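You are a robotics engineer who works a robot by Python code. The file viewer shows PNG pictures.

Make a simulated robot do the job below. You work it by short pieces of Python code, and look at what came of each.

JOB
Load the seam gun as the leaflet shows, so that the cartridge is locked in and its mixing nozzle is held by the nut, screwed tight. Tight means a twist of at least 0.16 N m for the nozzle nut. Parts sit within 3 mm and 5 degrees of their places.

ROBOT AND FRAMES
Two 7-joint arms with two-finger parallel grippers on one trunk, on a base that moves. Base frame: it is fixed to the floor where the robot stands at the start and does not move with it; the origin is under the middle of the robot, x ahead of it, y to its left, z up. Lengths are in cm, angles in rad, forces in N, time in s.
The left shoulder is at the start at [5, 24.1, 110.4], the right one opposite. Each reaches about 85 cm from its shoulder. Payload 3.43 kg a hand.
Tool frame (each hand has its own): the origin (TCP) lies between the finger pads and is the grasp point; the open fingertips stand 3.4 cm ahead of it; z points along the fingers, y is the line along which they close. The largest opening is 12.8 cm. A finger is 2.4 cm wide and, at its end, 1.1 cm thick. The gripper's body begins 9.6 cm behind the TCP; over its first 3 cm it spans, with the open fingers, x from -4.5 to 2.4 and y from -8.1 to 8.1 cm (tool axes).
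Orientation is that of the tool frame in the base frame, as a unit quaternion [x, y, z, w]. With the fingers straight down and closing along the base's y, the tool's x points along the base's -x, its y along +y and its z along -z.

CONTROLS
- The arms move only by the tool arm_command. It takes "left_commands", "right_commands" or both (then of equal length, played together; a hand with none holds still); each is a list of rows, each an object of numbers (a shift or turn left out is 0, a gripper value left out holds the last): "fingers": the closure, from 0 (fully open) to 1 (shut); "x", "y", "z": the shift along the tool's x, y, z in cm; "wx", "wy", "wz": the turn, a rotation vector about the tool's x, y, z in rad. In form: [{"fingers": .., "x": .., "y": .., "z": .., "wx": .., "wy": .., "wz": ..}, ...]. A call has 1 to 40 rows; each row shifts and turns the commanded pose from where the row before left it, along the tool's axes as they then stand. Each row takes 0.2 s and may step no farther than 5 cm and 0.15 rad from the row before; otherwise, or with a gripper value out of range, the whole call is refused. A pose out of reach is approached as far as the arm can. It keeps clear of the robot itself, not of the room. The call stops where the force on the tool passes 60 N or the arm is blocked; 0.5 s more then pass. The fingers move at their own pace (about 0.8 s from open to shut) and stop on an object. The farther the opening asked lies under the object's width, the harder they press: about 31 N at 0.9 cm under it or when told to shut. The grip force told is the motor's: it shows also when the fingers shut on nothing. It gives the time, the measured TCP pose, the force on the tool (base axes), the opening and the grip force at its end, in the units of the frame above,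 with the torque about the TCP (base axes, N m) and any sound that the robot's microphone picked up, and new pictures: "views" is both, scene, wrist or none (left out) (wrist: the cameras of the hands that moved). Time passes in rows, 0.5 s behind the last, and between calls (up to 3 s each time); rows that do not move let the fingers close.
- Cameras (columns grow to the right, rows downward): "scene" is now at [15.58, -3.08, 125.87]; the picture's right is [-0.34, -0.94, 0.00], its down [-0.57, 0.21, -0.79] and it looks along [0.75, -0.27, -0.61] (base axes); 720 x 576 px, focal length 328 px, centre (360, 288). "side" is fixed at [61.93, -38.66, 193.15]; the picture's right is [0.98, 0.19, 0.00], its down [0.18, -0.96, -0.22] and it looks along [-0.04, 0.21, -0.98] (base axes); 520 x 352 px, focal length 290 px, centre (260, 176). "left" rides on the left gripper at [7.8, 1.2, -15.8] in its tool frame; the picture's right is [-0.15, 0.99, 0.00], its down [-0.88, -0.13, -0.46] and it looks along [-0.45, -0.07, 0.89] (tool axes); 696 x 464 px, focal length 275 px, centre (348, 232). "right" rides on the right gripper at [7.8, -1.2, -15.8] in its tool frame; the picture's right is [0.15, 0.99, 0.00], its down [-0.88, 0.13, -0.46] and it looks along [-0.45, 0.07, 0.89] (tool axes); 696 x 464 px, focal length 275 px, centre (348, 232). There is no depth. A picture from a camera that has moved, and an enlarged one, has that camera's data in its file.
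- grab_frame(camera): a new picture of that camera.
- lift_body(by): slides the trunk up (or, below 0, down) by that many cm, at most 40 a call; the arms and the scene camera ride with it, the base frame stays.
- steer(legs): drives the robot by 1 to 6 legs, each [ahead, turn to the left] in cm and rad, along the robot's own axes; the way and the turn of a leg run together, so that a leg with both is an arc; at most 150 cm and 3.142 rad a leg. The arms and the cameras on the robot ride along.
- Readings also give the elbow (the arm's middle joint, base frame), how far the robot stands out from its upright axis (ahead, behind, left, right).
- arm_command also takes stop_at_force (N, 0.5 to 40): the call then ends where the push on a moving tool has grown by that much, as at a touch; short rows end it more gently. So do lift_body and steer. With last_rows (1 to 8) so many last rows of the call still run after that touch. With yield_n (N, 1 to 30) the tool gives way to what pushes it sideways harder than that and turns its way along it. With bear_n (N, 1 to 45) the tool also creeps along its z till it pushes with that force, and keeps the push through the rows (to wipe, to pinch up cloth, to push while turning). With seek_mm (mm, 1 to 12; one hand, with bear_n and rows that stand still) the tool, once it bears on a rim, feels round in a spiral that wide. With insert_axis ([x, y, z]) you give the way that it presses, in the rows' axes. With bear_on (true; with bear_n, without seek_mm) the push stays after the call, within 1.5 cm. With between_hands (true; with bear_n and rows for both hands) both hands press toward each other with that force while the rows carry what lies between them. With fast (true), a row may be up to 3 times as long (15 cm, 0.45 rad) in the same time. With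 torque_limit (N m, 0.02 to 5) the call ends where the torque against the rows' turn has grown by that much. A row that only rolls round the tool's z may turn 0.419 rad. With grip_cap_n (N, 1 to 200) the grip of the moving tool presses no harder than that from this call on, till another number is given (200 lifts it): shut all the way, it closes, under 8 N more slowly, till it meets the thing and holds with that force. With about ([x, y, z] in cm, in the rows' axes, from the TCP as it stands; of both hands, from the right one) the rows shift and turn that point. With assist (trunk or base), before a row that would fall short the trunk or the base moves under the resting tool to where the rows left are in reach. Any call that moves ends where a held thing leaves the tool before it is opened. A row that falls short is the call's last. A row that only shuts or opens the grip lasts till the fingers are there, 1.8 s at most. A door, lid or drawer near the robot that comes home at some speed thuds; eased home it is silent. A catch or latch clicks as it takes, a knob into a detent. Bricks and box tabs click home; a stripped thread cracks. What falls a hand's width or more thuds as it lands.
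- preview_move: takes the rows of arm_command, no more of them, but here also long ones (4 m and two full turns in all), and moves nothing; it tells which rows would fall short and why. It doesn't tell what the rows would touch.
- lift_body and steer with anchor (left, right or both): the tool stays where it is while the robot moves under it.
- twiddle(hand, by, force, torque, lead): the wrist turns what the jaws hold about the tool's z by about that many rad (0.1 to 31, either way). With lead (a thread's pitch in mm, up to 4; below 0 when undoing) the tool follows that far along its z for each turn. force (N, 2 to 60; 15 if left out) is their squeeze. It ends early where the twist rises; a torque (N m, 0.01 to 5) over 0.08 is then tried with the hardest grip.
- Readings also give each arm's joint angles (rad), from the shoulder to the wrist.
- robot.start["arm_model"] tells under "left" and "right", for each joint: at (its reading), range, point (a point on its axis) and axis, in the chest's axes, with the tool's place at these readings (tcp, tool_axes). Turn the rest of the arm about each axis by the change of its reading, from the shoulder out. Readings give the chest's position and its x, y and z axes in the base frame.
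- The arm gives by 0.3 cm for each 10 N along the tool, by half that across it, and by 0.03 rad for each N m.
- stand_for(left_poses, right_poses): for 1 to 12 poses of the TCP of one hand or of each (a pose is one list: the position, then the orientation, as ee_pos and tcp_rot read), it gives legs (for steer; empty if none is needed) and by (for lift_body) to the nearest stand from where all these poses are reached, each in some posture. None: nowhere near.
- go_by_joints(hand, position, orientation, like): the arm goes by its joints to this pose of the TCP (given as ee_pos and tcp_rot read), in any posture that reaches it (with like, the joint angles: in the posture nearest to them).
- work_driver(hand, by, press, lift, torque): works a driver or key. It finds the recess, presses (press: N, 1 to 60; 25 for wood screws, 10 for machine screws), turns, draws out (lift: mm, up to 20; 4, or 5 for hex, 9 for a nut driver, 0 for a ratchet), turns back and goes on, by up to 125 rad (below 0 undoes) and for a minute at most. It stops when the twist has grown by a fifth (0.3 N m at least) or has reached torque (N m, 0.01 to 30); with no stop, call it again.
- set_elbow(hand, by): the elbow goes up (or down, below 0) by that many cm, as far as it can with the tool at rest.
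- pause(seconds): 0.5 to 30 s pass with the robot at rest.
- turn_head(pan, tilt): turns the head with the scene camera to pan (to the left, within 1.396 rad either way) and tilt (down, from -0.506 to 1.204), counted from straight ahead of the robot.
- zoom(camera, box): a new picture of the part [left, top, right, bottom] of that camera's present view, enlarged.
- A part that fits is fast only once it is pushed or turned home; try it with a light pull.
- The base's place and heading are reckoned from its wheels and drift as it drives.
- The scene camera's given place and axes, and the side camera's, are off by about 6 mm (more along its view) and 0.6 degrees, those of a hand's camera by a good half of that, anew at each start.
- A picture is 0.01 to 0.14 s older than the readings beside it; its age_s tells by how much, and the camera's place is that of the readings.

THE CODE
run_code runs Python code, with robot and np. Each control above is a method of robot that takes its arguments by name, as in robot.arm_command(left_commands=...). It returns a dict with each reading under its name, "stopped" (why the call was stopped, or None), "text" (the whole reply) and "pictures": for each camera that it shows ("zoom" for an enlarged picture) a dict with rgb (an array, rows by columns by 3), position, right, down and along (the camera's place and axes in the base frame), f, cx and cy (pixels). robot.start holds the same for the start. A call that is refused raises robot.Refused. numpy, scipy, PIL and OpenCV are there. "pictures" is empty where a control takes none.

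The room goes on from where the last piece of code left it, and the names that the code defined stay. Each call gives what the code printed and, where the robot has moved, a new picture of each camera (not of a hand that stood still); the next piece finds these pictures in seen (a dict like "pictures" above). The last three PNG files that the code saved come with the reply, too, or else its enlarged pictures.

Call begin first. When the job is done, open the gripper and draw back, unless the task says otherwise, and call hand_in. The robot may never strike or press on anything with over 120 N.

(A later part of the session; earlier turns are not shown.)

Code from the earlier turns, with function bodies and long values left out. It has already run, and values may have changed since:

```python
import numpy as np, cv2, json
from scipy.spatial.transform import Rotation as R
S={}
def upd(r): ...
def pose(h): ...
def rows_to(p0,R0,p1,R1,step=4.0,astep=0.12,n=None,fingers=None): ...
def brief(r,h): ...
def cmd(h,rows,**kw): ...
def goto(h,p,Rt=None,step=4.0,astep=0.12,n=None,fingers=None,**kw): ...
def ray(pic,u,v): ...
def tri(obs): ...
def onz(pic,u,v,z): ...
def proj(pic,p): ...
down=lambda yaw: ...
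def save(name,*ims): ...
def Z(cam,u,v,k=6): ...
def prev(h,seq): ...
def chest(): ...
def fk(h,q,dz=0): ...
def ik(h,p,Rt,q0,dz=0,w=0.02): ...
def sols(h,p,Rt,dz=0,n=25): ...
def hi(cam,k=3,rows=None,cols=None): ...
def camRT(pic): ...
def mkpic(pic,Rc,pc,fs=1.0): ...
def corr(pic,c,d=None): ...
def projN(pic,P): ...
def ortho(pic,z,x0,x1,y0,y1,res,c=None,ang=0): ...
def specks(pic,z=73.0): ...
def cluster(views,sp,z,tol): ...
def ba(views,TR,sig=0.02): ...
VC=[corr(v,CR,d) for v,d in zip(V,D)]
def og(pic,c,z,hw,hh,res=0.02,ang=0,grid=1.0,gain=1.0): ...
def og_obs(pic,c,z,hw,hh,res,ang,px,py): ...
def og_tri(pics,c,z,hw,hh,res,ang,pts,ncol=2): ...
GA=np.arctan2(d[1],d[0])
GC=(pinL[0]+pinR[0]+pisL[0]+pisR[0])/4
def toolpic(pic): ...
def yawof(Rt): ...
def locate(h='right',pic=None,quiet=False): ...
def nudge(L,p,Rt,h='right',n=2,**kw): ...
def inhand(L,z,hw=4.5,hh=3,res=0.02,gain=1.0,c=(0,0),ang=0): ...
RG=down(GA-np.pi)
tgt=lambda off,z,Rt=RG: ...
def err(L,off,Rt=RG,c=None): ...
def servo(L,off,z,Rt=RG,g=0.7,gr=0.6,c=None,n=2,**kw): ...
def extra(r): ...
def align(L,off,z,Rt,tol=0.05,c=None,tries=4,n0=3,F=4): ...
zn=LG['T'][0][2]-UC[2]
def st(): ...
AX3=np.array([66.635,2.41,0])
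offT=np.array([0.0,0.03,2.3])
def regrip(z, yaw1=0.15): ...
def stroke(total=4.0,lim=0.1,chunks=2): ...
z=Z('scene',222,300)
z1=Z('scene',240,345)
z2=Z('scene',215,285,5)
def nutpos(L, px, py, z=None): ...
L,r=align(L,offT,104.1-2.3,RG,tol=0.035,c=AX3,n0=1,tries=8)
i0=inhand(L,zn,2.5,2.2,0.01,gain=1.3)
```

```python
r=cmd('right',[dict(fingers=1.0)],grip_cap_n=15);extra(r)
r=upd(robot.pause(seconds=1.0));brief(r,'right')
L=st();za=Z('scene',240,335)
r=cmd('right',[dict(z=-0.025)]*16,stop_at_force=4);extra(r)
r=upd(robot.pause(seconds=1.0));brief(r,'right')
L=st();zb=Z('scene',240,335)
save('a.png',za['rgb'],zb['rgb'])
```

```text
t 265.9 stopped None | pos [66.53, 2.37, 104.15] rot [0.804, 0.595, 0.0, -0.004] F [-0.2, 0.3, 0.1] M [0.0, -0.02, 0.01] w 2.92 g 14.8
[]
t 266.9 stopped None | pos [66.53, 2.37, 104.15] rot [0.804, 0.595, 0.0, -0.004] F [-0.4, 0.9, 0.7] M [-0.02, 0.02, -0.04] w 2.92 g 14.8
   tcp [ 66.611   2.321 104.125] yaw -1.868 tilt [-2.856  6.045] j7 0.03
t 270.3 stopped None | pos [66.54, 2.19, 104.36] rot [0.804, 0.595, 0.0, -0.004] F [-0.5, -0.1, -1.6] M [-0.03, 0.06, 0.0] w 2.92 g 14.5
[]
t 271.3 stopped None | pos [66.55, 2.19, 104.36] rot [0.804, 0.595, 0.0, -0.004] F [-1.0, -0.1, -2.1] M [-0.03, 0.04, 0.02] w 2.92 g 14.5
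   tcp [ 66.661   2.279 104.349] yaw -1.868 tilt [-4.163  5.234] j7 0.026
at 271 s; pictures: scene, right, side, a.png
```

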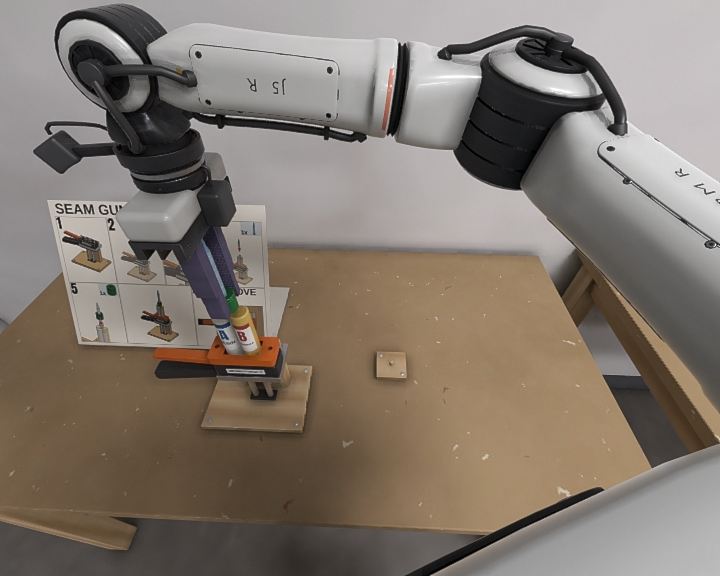

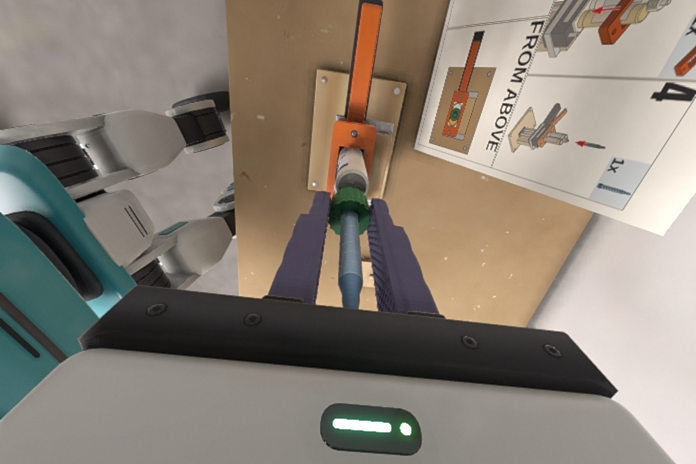

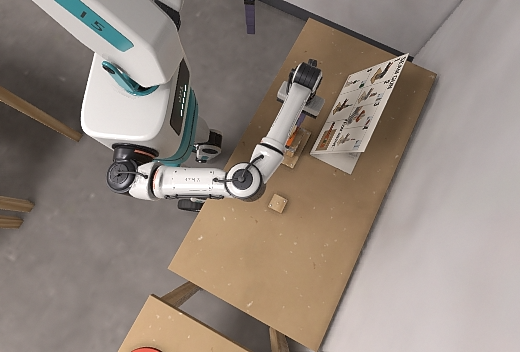

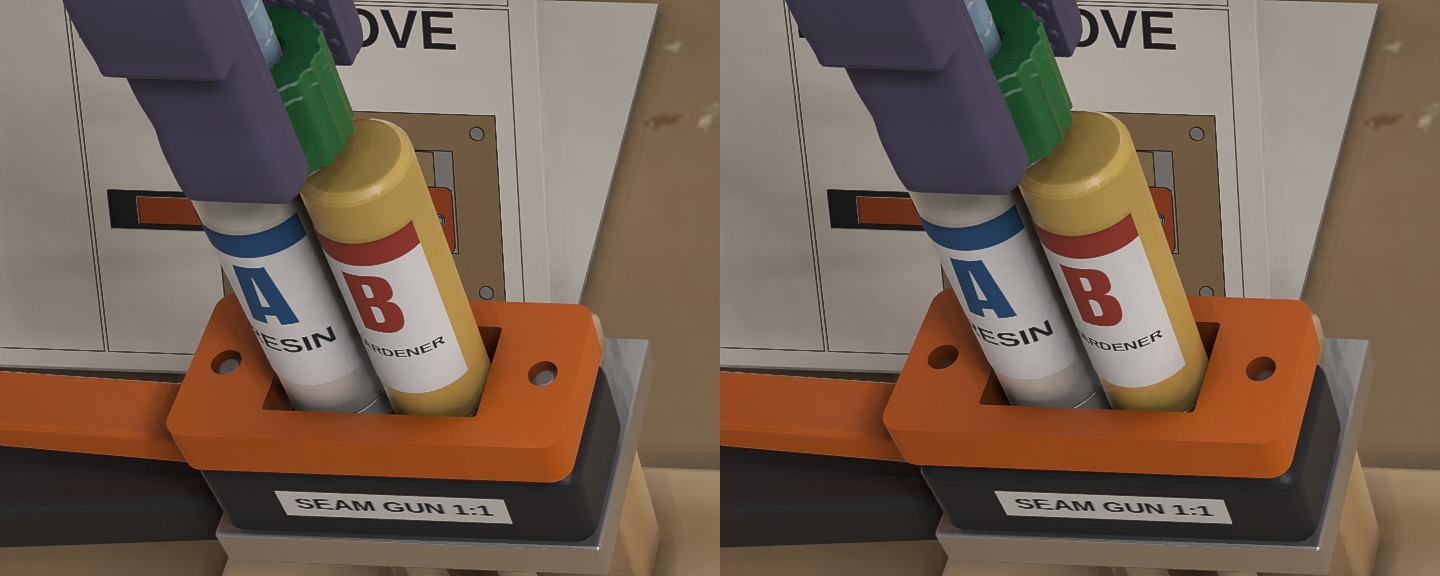

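```python
r=cmd('right',[dict(z=0.04)]*12,stop_at_force=3);extra(r)
L=st()
r=cmd('right',[dict(fingers=0.62)]);extra(r)
U=np.array([np.sin(GA),-np.cos(GA),0]);Vv=np.array([np.cos(GA),np.sin(GA),0]);Zz=np.array([0,0,1.])
th=np.radians(62)
RL=R.from_matrix(np.array([-(np.cos(th)*U+np.sin(th)*Zz),Vv,np.sin(th)*U-np.cos(th)*Zz]).T)
cor=RL.apply([1.2,0,3.3]);print(cor@U,cor[2])
PL=np.array([GC[0],GC[1],91.0])-cor
pre=PL-9*U+3*Zz
print(PL,pre,S['left_ee_pos'],S['left_joint angles'])
mid=np.array([52,18,106.])
Rmid=down(-0.29)*R.from_rotvec([0,-0.5,0]);print(Rmid.apply([0,0,1]))
prev('left',[(mid,Rmid),(pre,RL),(PL+1.5*Zz,RL),(PL,RL)])
for p in (pre,PL):
    for s in sols('left',p,RL,0,16)[:5]: print(s)
    print()
z=Z('scene',240,335);save('a.png',z['rgb'])
```

```text
t 274.3 stopped stopped in row 12 (right hand): the force on the tool changed by as much as was asked; the commanded pose now lies on the row's line, as far along as the tool got | pos [66.52, 2.37, 104.17] rot [0.804, 0.595, 0.0, -0.004] F [-0.9, 1.0, -0.1] M [0.01, 0.02, -0.04] w 2.88 g 15.1
["stopped in row 12 (right hand): the force on the tool changed by as much as was asked; the commanded pose now lies on the row's line, as far along as the tool got"]
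   tcp [ 66.629   2.282 104.133] yaw -1.868 tilt [-2.916  5.75 ] j7 0.028
t 274.8 stopped None | pos [66.52, 2.36, 104.16] rot [0.804, 0.595, 0.0, -0.004] F [-0.2, 0.3, -0.8] M [-0.01, -0.01, 0.0] w 4.92 g 0.0
[]
2.3503611810913894 -2.608793268624152
[64.394  3.103 93.609] [55.787  5.734 96.609] [47.99, 27.22, 121.07] [2.45, 1.115, -1.716, 1.951, -0.937, 2.009, -2.187]
[ 0.459 -0.137 -0.878]
left hand would fall short: row 1, 2, 3, 4 (row 1: joint 4 at its end (1 is at the shoulder); short by 2.3 cm and 0.07 rad; another posture of the arm reaches the last pose; with assist the robot looks for a place from which the rows are in reach)

(0.2, array([ 0.117,  0.324, -0.688,  2.311, -0.103, -1.184,  0.465]), array([26.148, 27.67 , 89.612]))
(0.2, array([ 1.577,  0.552, -2.174,  2.311, -0.015, -1.283,  1.917]), array([ 47.711,  35.938, 118.05 ]))
(0.2, array([ 0.482,  0.601, -1.062,  2.311, -0.093, -1.228,  0.934]), array([33.582, 35.828, 95.945]))
(0.2, array([-0.013,  0.147, -0.553,  2.311, -0.1  , -1.161,  0.223]), array([22.946, 22.173, 88.18 ]))
(0.2, array([ 1.056,  0.704, -1.645,  2.311, -0.06 , -1.265,  1.437]), array([ 41.742,  39.08 , 106.627]))
at 275 s; pictures: scene, right, side, a.png
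```

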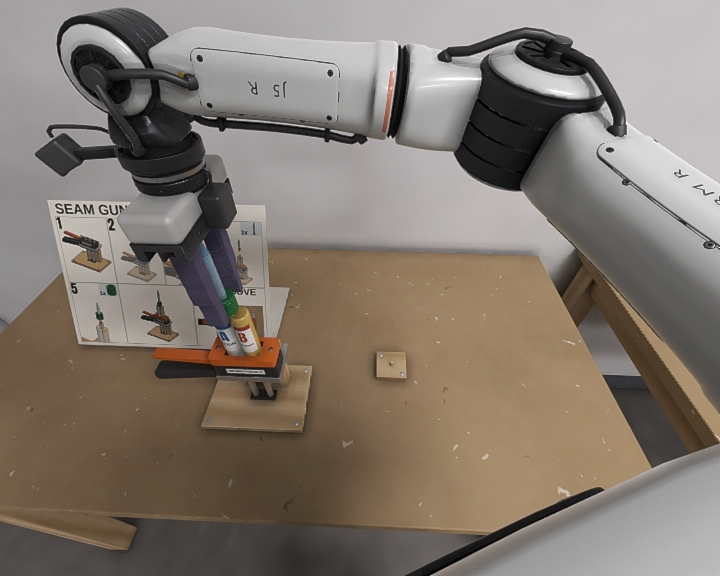

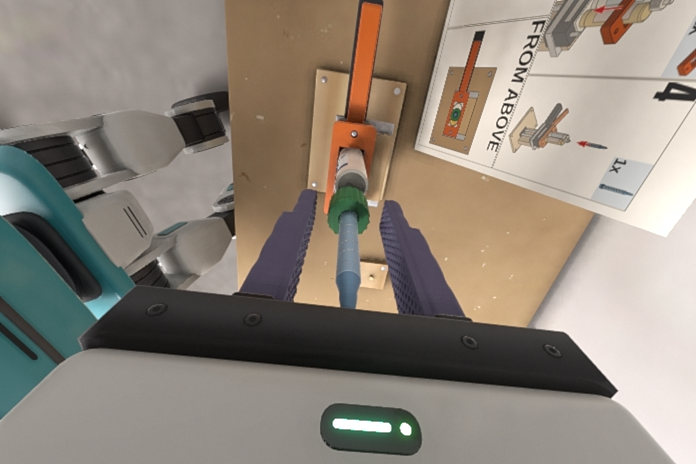

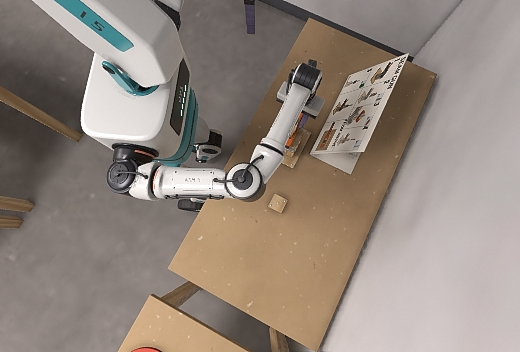

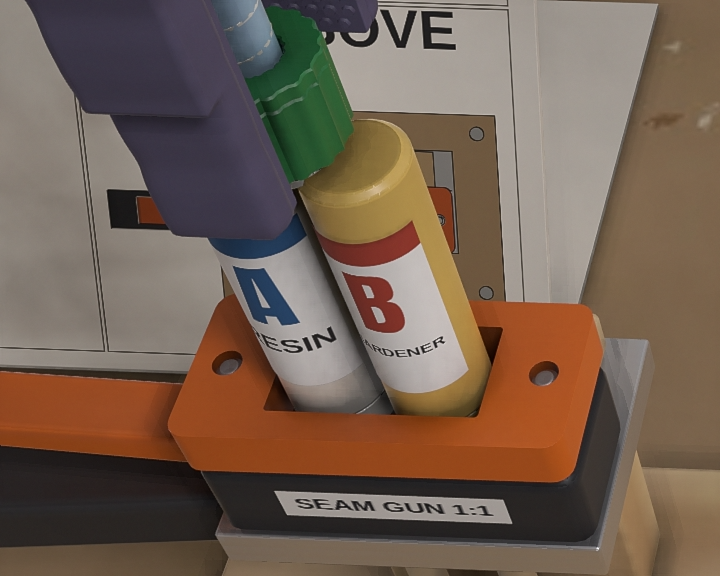

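```python
ims=[og(VC[i],GC+12*Vv,88.5,8,3,0.025,ang=GA) for i in (7,8)]
h=tri([(VC[7],623*3,133*3),(VC[8],(1187-696)*3,236*3)]);print('lever end',h,(h[0]-GC)@Vv)
th=np.radians(60)
def sidepose(camdown):
    z=-np.sin(th)*Vv-np.cos(th)*Zz;x=np.cos(th)*Vv-np.sin(th)*Zz
    if not camdown: x=-x
    Rm=R.from_matrix(np.array([x,np.cross(z,x),z]).T)
    return np.array([GC[0],GC[1],91.0])-Rm.apply([1.2 if camdown else -1.2,0,3.3]),Rm
for cd in (True,False):
    PL,RL=sidepose(cd);pre=PL+9*Vv+4*Zz;print(cd,PL,pre)
    prev('left',[(pre+[-8,6,6],RL),(pre,RL),(PL+1.5*Zz,RL),(PL,RL)])
    for p in (pre,PL):
        for s in sols('left',p,RL,0,20)[:6]: print(s)
        print()
```

```text
lever end (array([70.911, 17.102, 88.475]), [0.08, 0.08]) 15.292698020110471
True [67.301  4.575 93.689] [69.933 13.182 97.689]
left hand would fall short: row 2, 3, 4, 5, 6 (row 2: joint 6, 7 at its end (1 is at the shoulder); short by 4.6 cm and 0.419 rad; another posture of the arm reaches the last pose; with assist the robot looks for a place from which the rows are in reach)
(0.4, array([ 1.648,  0.541, -2.17 ,  0.908, -0.111,  1.485,  1.174]), array([ 47.906,  35.643, 120.02 ]))
(0.3, array([ 1.401,  0.606, -1.576,  0.908,  2.564, -1.561, -1.756]), array([ 46.58 ,  36.99 , 114.524]))
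(0.29, array([ 1.162,  0.548, -1.004,  0.908, -1.005,  1.714,  1.537]), array([ 45.991,  35.619, 109.145]))
(0.26, array([ 1.124,  0.525, -0.9  ,  0.908, -1.085,  1.75 ,  1.558]), array([ 45.968,  35.077, 108.212]))
(0.25, array([ 1.114,  0.518, -0.872,  0.908,  2.034, -1.76 , -1.578]), array([ 45.966,  34.912, 107.959]))
(0.19, array([ 1.065,  0.476, -0.723,  0.908, -1.227,  1.818,  1.588]), array([ 46.003,  33.919, 106.691]))

(0.62, array([ 1.161,  0.559, -1.282,  1.151, -0.857,  1.386,  1.58 ]), array([ 45.727,  35.711, 108.678]))
(0.56, array([ 1.079,  0.532, -1.121,  1.151,  2.16 , -1.448, -1.514]), array([ 45.291,  35.022, 106.746]))
(0.56, array([ 1.084,  0.534, -1.129,  1.151, -0.975,  1.445,  1.625]), array([ 45.315,  35.065, 106.849]))
(0.54, array([ 1.058,  0.523, -1.077,  1.151,  2.126, -1.466, -1.502]), array([ 45.179,  34.78 , 106.223]))
(0.53, array([ 1.041,  0.515, -1.043,  1.151, -1.042,  1.481,  1.648]), array([ 45.098,  34.578, 105.829]))
(0.4, array([ 0.922,  0.432, -0.777,  1.151, -1.252,  1.607,  1.705]), array([ 44.528,  32.474, 102.802]))

False [67.301  4.575 93.689] [69.933 13.182 97.689]
every row is in reach
(0.25, array([ 1.701,  0.505, -2.318,  0.909,  0.015,  1.482, -2.028]), array([ 48.33 ,  34.853, 121.29 ]))
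(0.21, array([ 1.08 ,  0.49 , -0.771,  0.909, -1.188,  1.799, -1.56 ]), array([ 45.973,  34.274, 107.085]))
(0.18, array([ 1.059,  0.471, -0.705,  0.909,  1.901, -1.824,  1.591]), array([ 45.999,  33.802, 106.539]))
(0.11, array([ 1.743,  0.466, -2.451,  0.909,  0.132,  1.486, -2.084]), array([ 48.755,  33.953, 122.354]))
(0.08, array([ 0.996,  0.382, -0.458,  0.909,  1.689, -1.931,  1.617]), array([ 46.238,  31.657, 104.702]))
(0.01, array([ 0.97 ,  0.322, -0.314,  0.909,  1.556, -1.997,  1.62 ]), array([ 46.479,  30.166, 103.854]))

(0.73, array([ 1.361,  0.577, -1.658,  1.152, -0.56 ,  1.272, -1.698]), array([ 46.86 ,  36.233, 113.215]))
(0.68, array([ 1.258,  0.576, -1.465,  1.152, -0.715,  1.326, -1.624]), array([ 46.251,  36.156, 110.876]))
(0.58, array([ 1.105,  0.543, -1.173,  1.152, -0.941,  1.427, -1.529]), array([ 45.419,  35.287, 107.364]))
(0.57, array([ 1.086,  0.536, -1.135,  1.152, -0.971,  1.442, -1.518]), array([ 45.32 ,  35.105, 106.914]))
(0.52, array([ 1.033,  0.511, -1.026,  1.152, -1.055,  1.488, -1.489]), array([ 45.048,  34.482, 105.626]))
(0.4, array([ 0.922,  0.433, -0.777,  1.152, -1.252,  1.606, -1.437]), array([ 44.519,  32.49 , 102.804]))
at 275 s; pictures: scene, side
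```

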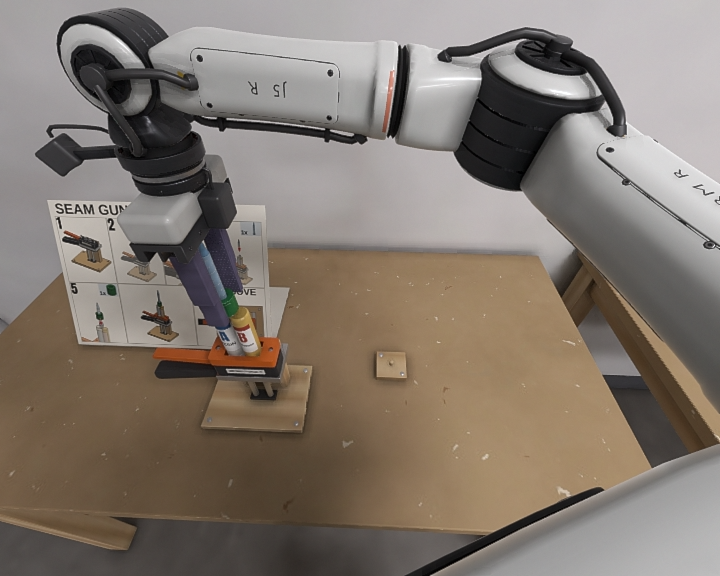

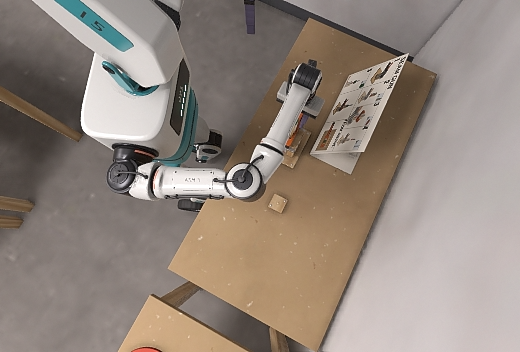

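```python
r=cmd('right',[dict(z=-2.25)]*6,stop_at_force=4)
PL,RL=sidepose(True);pre=PL+9*Vv+4*Zz
st1=np.array([60,24,110.])
rows=[dict(wz=-4.3/12)]*12
print(robot.preview_move(left_commands=rows)['text'])
r=cmd('left',rows);print(S['left_joint angles'],yawof(pose('left')[1]))
prev('left',[(st1,RL),(pre,RL),(PL+1.5*Zz,RL),(PL,RL)])
```

```text
t 280.7 stopped None | pos [66.62, 2.24, 117.41] rot [0.804, 0.595, 0.0, -0.004] F [-0.5, 0.3, -0.2] M [0.01, 0.03, 0.01] w 4.92 g 0.0
every row is in reach
t 283.6 stopped None | pos [48.06, 27.27, 120.97] rot [0.809, 0.588, 0.002, 0.001] F [0.2, -0.1, -0.3] M [0.0, 0.0, -0.02] w 12.81 g 0.1
[2.731, 1.077, -2.061, 1.957, -0.885, 1.897, 2.026] -1.8845840990581633
every row is in reach
at 284 s; pictures: scene, right, left, side
```

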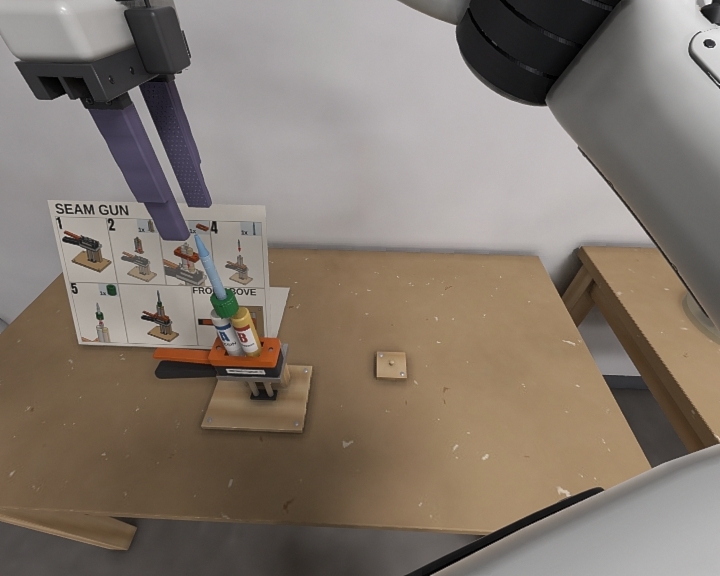

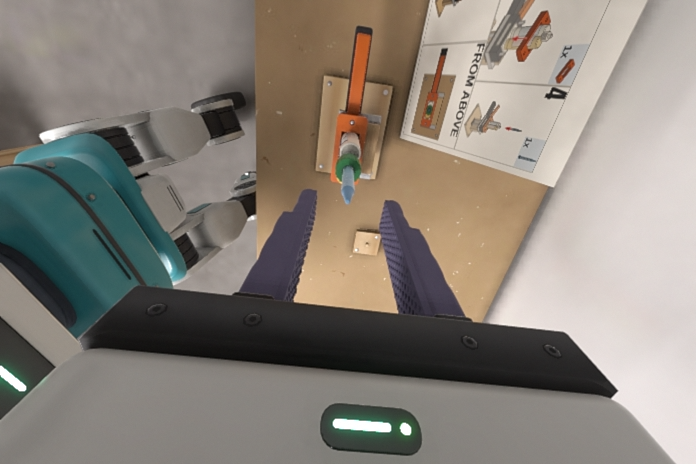

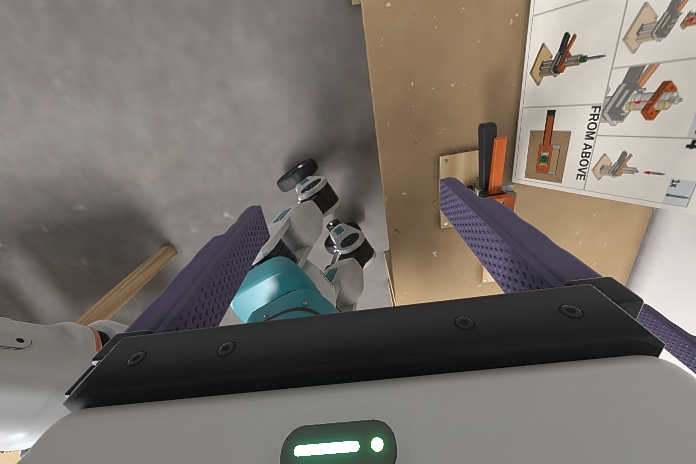

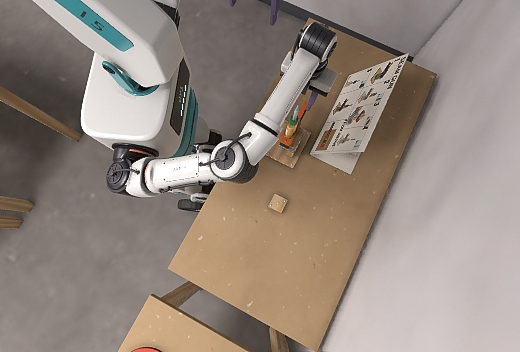

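```python
r=goto('left',st1,RL,step=3,astep=0.1,fingers=0.66)
print(S['left_joint angles'],S['left_elbow'])
r=goto('left',pre,RL,step=2,stop_at_force=5)
print(S['left_joint angles'],S['left_elbow'],S['right_ee_pos'])
L=locate()
```

```text
t 286.2 stopped None | pos [59.95, 24.06, 109.98] rot [0.695, 0.513, -0.406, 0.298] F [-0.3, 0.1, -0.2] M [0.0, -0.01, 0.0] w 4.32 g 0.1
[1.979, 1.019, -2.121, 1.318, -0.283, 1.653, 1.374] [36.32, 45.59, 125.41]
t 294.3 stopped None | pos [69.82, 12.88, 97.58] rot [0.697, 0.515, -0.402, 0.294] F [1.2, 0.4, 0.6] M [0.04, -0.01, -0.03] w 4.32 g 0.1
[1.597, 0.559, -2.039, 0.908, -0.223, 1.491, 1.23] [47.38, 35.92, 118.92] [66.63, 2.21, 117.38]
locate n 19 of 24 med 0.29 tcp [ 66.736   2.396 117.484] vs reading [0.106 0.186 0.104] zaxis [-3.028  5.369] yaw -1.8678
at 294 s; pictures: scene, left, side, 975_zoom.png, 976_zoom.png, 977_zoom.png
```

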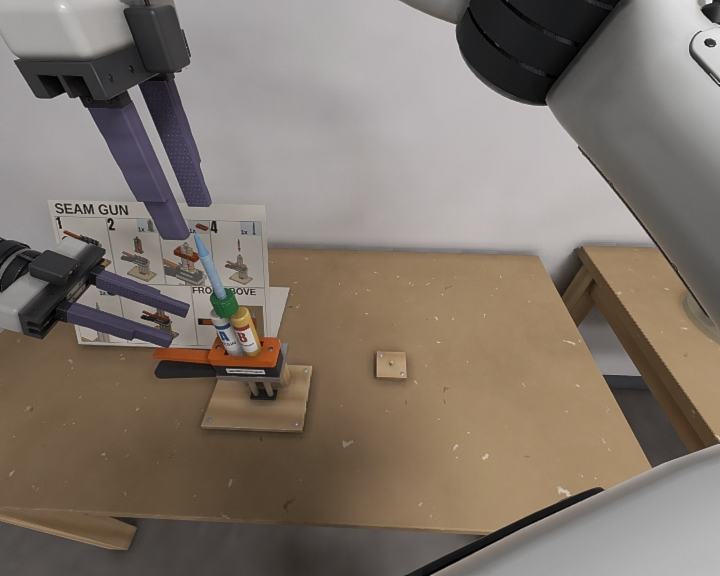

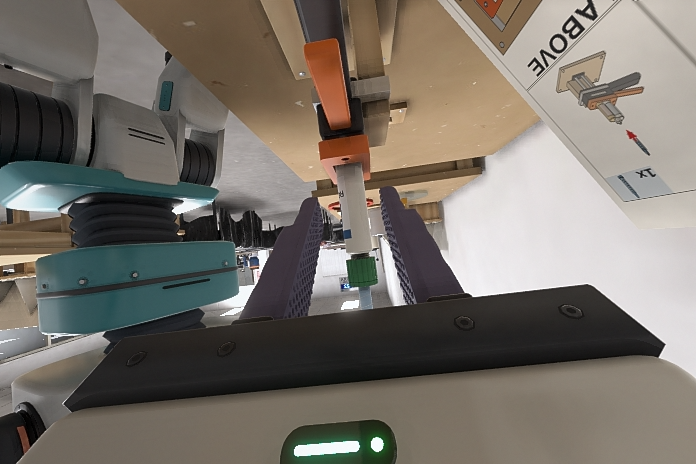

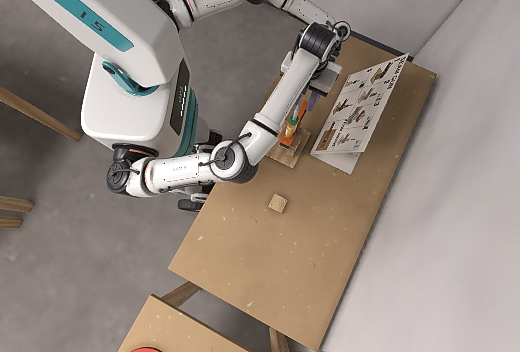

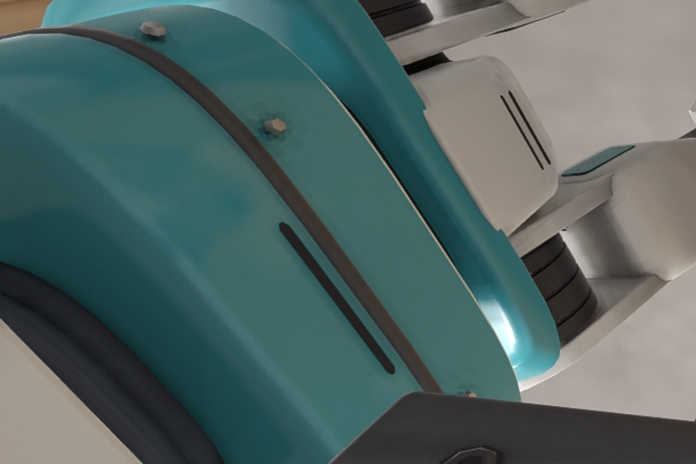

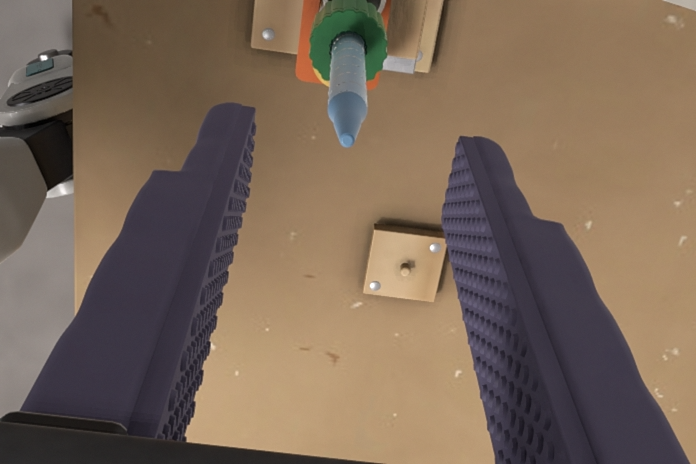

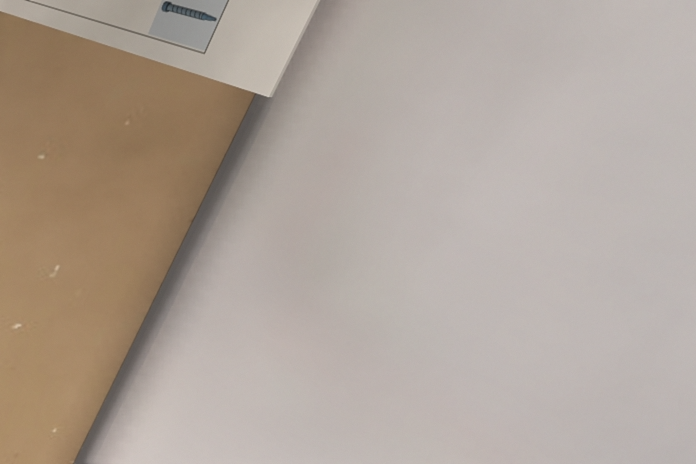

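```python
r=goto('left',PL+4.5*Vv+1.8*Zz,RL,step=1.5,stop_at_force=3)
if not r['stopped']: r=goto('left',PL+1.2*Zz,RL,step=1.0,stop_at_force=3)
L=locate()
zl=Z('left',348,195,3);z=Z('scene',230,345,5)
save('a.png',zl['rgb'][::-1,::-1],z['rgb'])
save('b.png',og(L,GC,93.0,8,4.5,0.015,ang=GA))
```

```text
t 296.6 stopped None | pos [68.63, 8.96, 95.45] rot [0.697, 0.516, -0.399, 0.298] F [0.0, -0.7, -0.6] M [-0.02, -0.01, 0.0] w 4.32 g 0.0
t 298.9 stopped None | pos [67.38, 4.84, 94.97] rot [0.695, 0.517, -0.403, 0.297] F [-0.1, -0.1, 0.2] M [-0.05, 0.02, 0.02] w 4.32 g 0.0
locate n 19 of 24 med 0.3 tcp [ 66.725   2.395 117.485] vs reading [0.105 0.175 0.105] zaxis [-3.019  5.392] yaw -1.8679
at 299 s; pictures: scene, left, side, a.png, b.png
```

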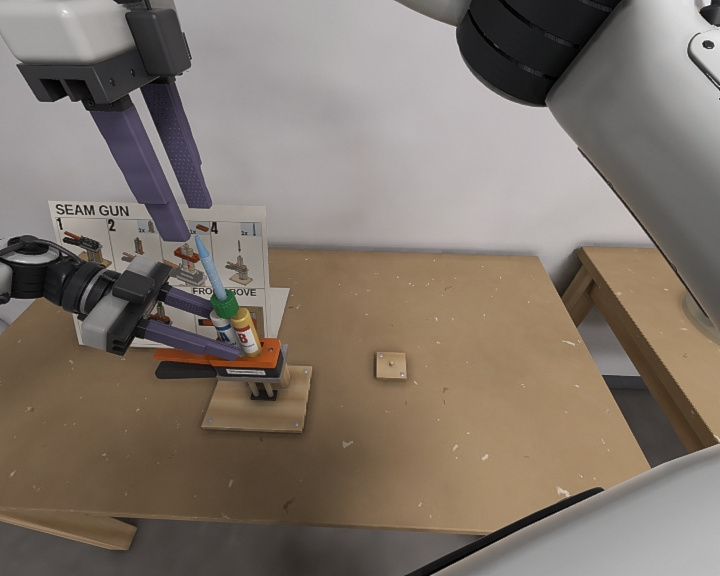

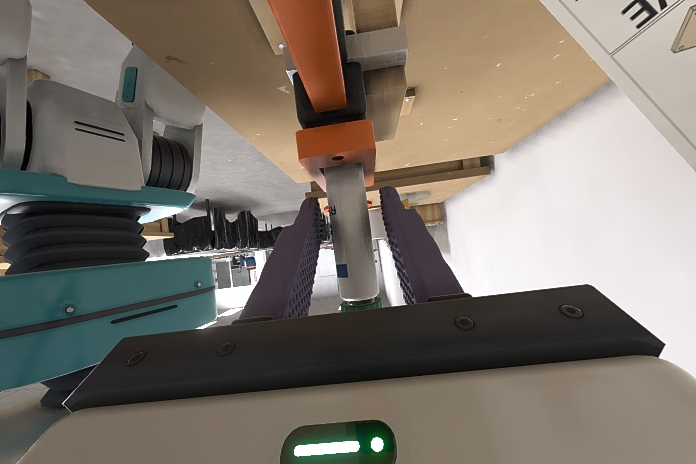

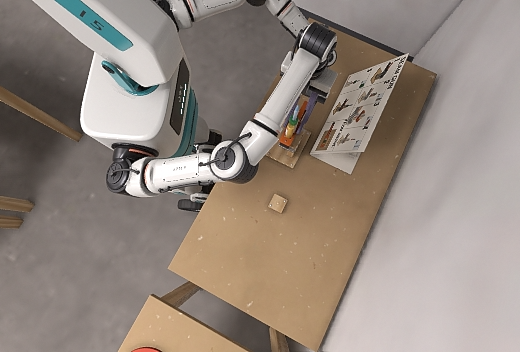

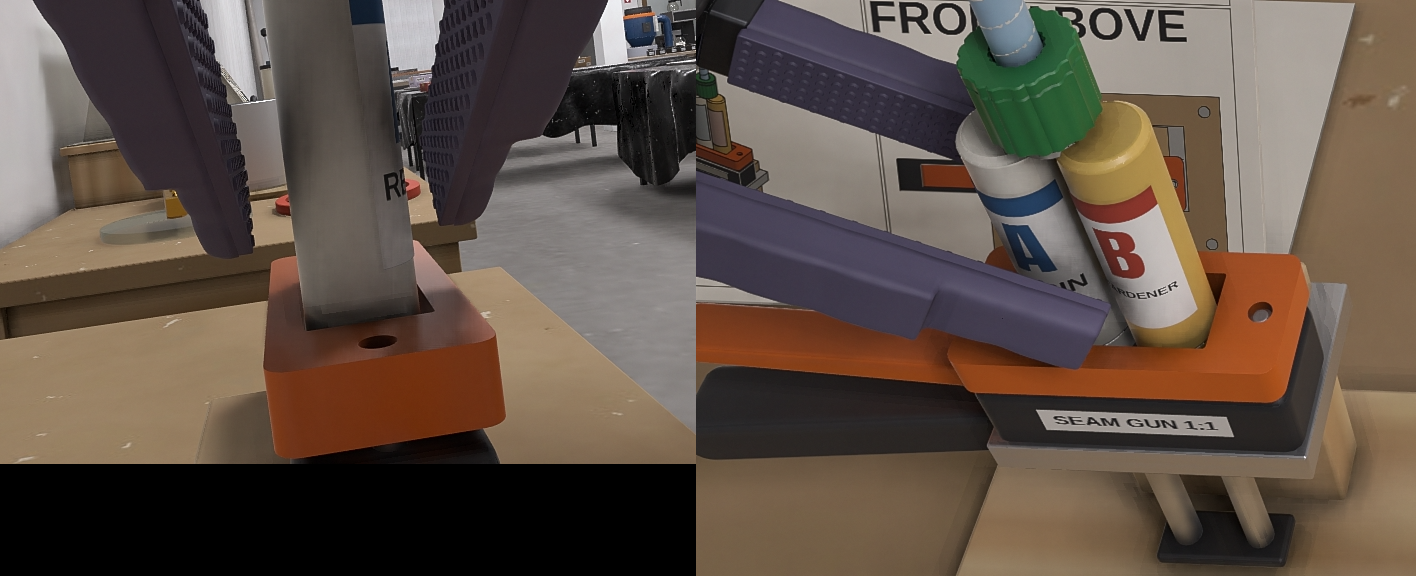

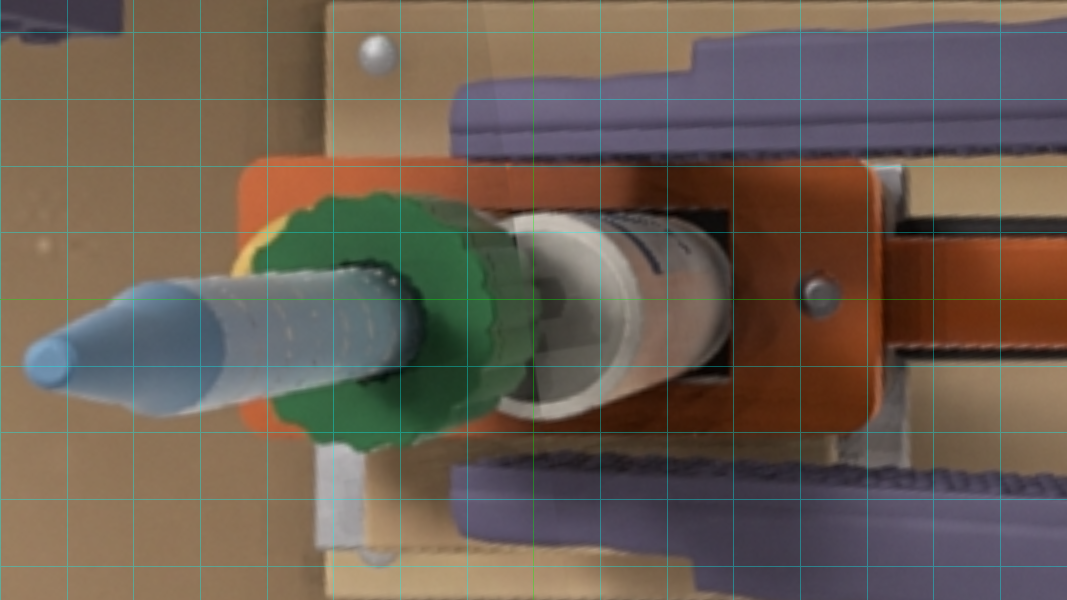

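```python
def shift(h,d,n=1,**kw):
    d=pose(h)[1].inv().apply(np.array(d,float))/n
    return cmd(h,[dict(x=float(d[0]),y=float(d[1]),z=float(d[2]))]*n,**kw)
shift('left',-0.13*U-0.2*Vv-0.3*Zz,2)
cmd('left',[dict(fingers=0.745)])
L=locate(quiet=True)
save('b.png',og(L,GC,93.0,8,4.5,0.015,ang=GA))
zl=Z('left',348,195,3);z=Z('scene',230,345,5)
save('a.png',zl['rgb'][::-1,::-1],z['rgb'])
```

```text
t 299.8 stopped None | pos [67.09, 4.57, 94.67] rot [0.695, 0.517, -0.402, 0.298] F [-0.2, -0.2, -0.2] M [-0.01, 0.0, 0.04] w 4.32 g 0.0
t 300.6 stopped None | pos [67.09, 4.57, 94.68] rot [0.695, 0.517, -0.402, 0.298] F [-0.3, -0.1, -0.2] M [0.01, -0.01, 0.0] w 3.33 g 0.1
at 301 s; pictures: scene, left, side, b.png, a.png
```

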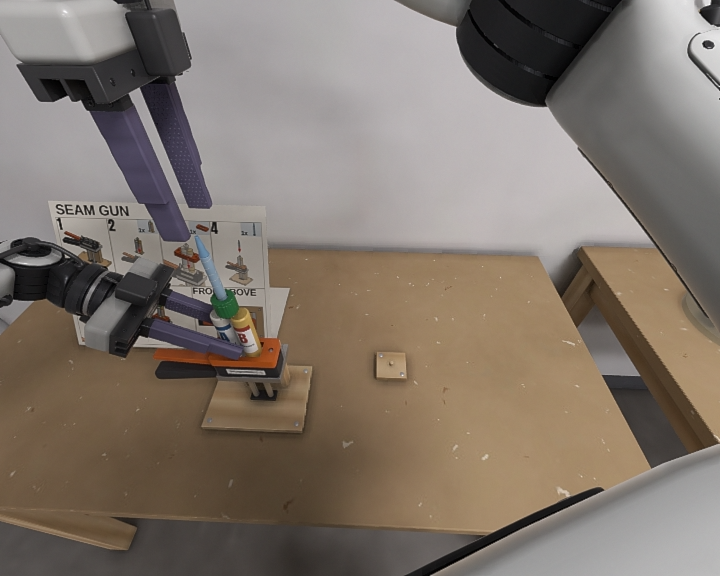

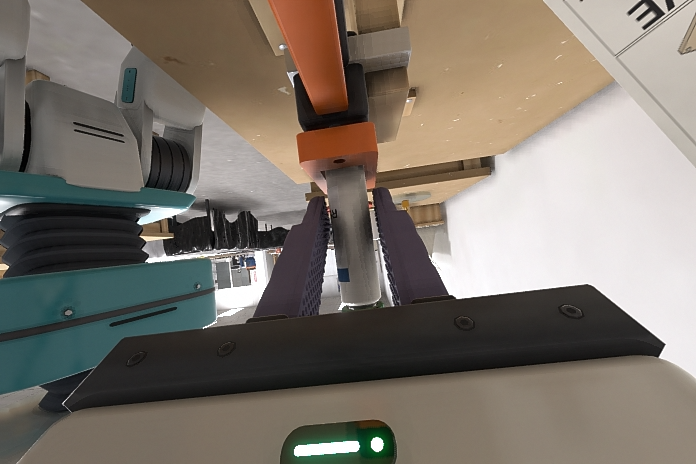

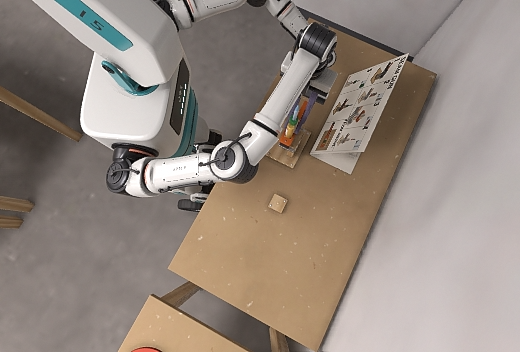

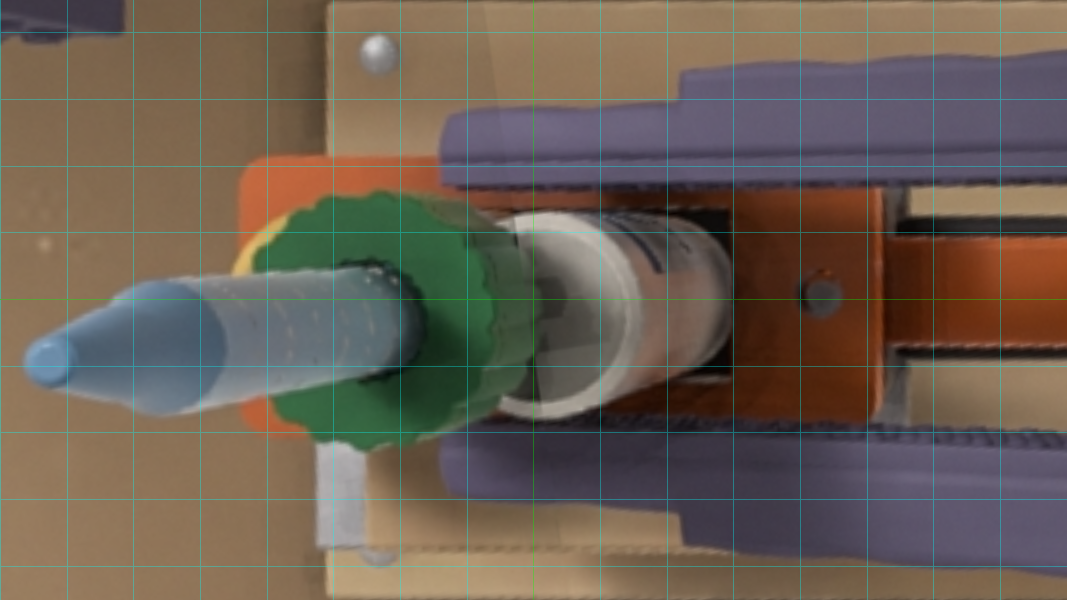

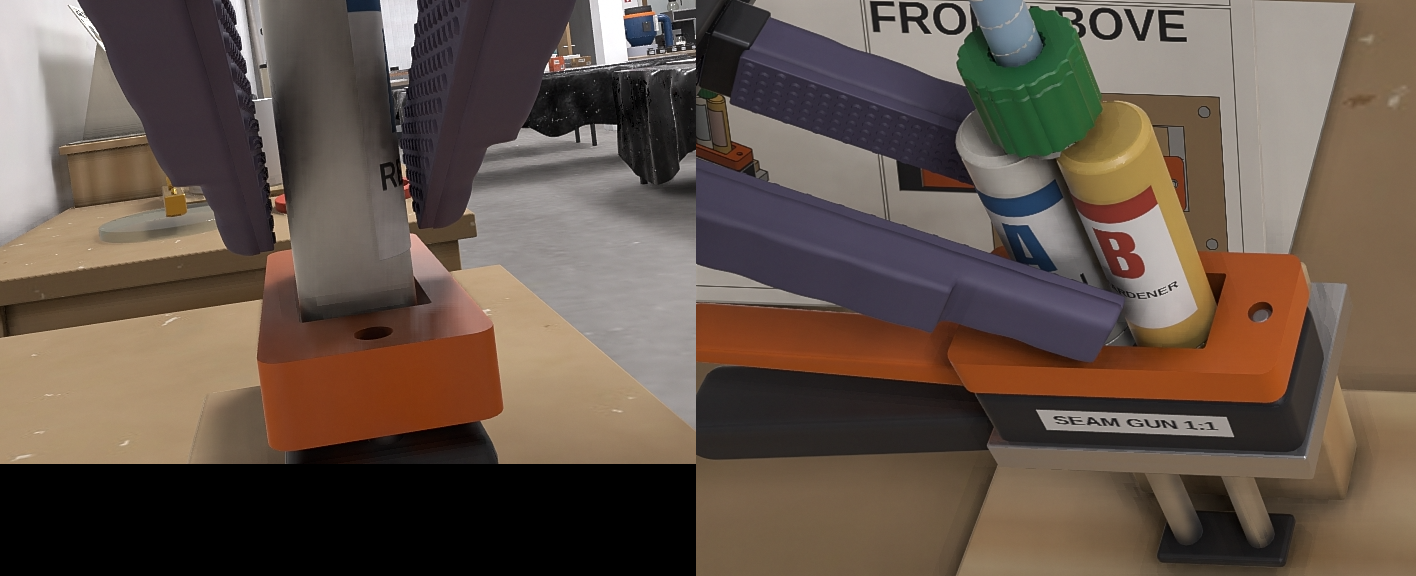

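```python
r=shift('left',-1.8*Zz,24,stop_at_force=10);extra(r)
zl=Z('left',348,195,3);z=Z('scene',230,345,5)
save('a.png',zl['rgb'][::-1,::-1],z['rgb'])
```

```text
t 305.6 stopped stopped in row 22 (left hand): the force on the tool changed by as much as was asked; the commanded pose now lies on the row's line, as far along as the tool got | pos [67.25, 4.45, 93.72] rot [0.693, 0.516, -0.403, 0.302] F [-0.2, -0.3, 3.2] M [-0.07, 0.02, 0.02] w 3.33 g 0.0
heard snap
["left joints allow a turn about the tool's z of: [4.538, -1.92]", 'heard: snap', "stopped in row 22 (left hand): the force on the tool changed by as much as was asked; the commanded pose now lies on the row's line, as far along as the tool got"]
at 306 s; pictures: scene, left, side, a.png
```

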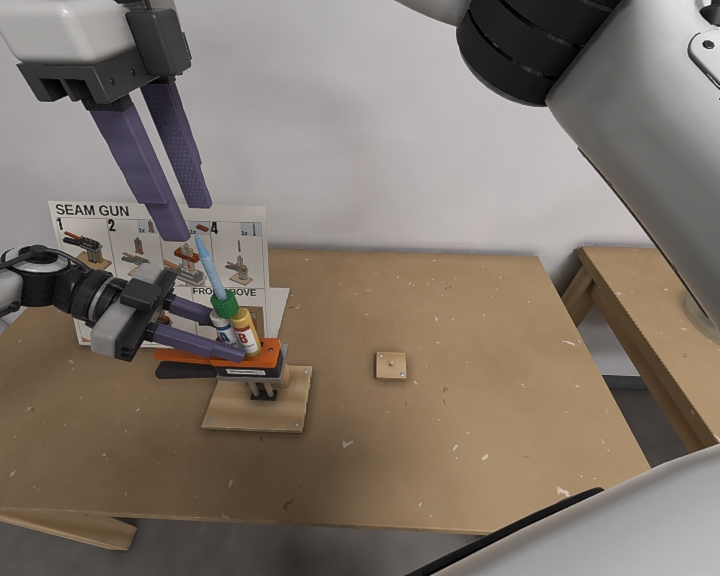

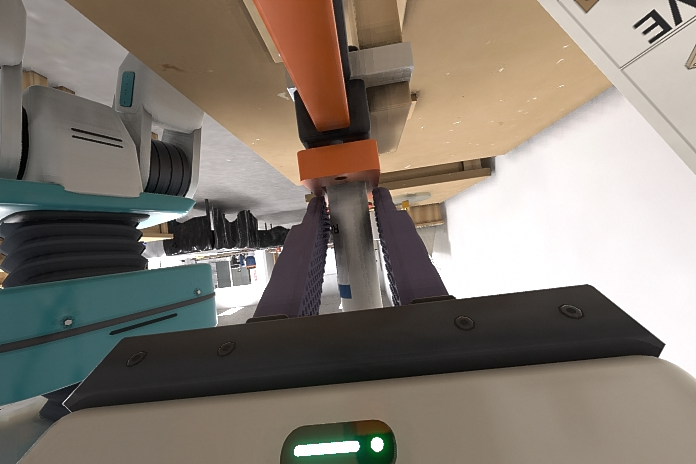

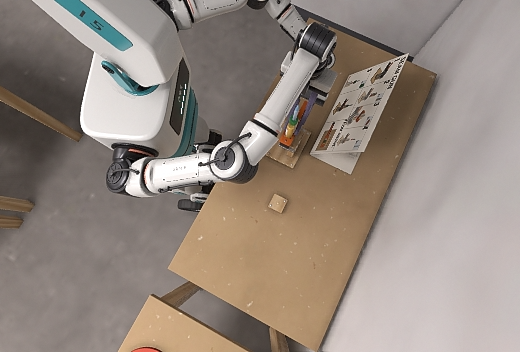

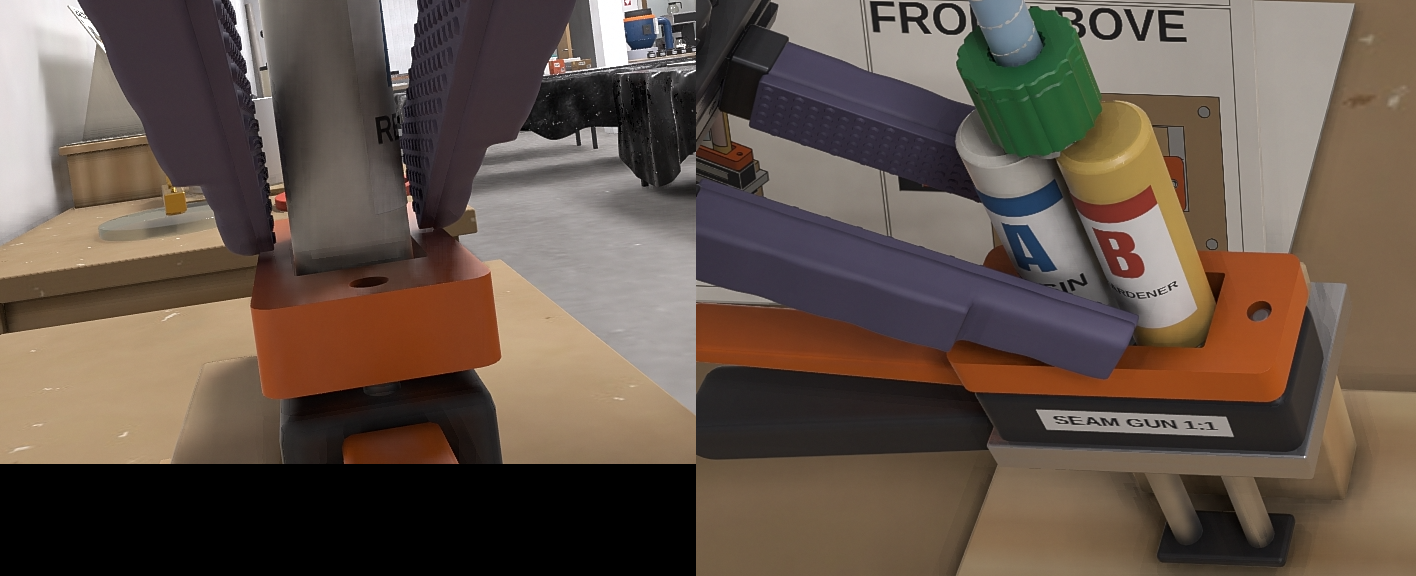

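```python
ax=pose('left')[1].inv().apply([0,0,-1.]).tolist();print(ax)
r=cmd('left',[dict()]*10,bear_n=18,insert_axis=ax,bear_on=True);extra(r)
L=locate(quiet=True)
r=servo(L,offT,108,RG,g=0.9,gr=0.5,c=AX3,n=4,stop_at_force=4)
L=locate(quiet=True)
L,r=align(L,offT,104.05-2.3,RG,tol=0.08,c=AX3,n0=4,tries=2)
brief(r,'left')
z=Z('scene',225,320,3.5);save('a.png',z['rgb'],inhand(L,zn,2.5,2.2,0.01,gain=1.3))
```

```text
[0.8701193259195414, -0.002675684269256129, 0.49283384560621846]
t 307.9 stopped None | pos [67.31, 4.38, 93.66] rot [0.69, 0.512, -0.41, 0.308] F [0.2, 1.1, 18.6] M [-0.4, 0.29, 0.0] w 3.33 g 0.1
["left joints allow a turn about the tool's z of: [4.538, -1.92]"]
t 312.0 stopped None | pos [66.73, 2.23, 110.28] rot [0.804, 0.595, 0.001, -0.003] F [0.0, 0.9, 0.7] M [-0.01, 0.0, -0.04] w 4.92 g 0.1
t 314.8 stopped None | pos [66.43, 2.59, 103.86] rot [0.804, 0.595, -0.003, 0.0] F [-0.2, -0.5, -0.4] M [0.02, 0.02, -0.01] w 4.92 g 0.1
part at [ 66.496   2.555 101.554] err tool xy [ 0.098 -0.175] rot err mrad [ 2.043 -3.732 -0.027]
t 315.3 stopped None | pos [66.62, 2.4, 104.05] rot [0.804, 0.595, -0.002, -0.001] F [-0.5, 0.0, -0.1] M [-0.03, 0.0, 0.01] w 4.92 g 0.2
part at [ 66.707   2.471 101.736] err tool xy [0.08  0.051] rot err mrad [ 2.389 -2.664  0.972]
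t 315.3 stopped None | pos [67.3, 4.35, 93.66] rot [0.69, 0.512, -0.41, 0.308] F [0.5, -0.1, 18.2] M [-0.35, 0.26, 0.02] w 3.33 g 0.1
at 315 s; pictures: scene, right, side, a.png
```

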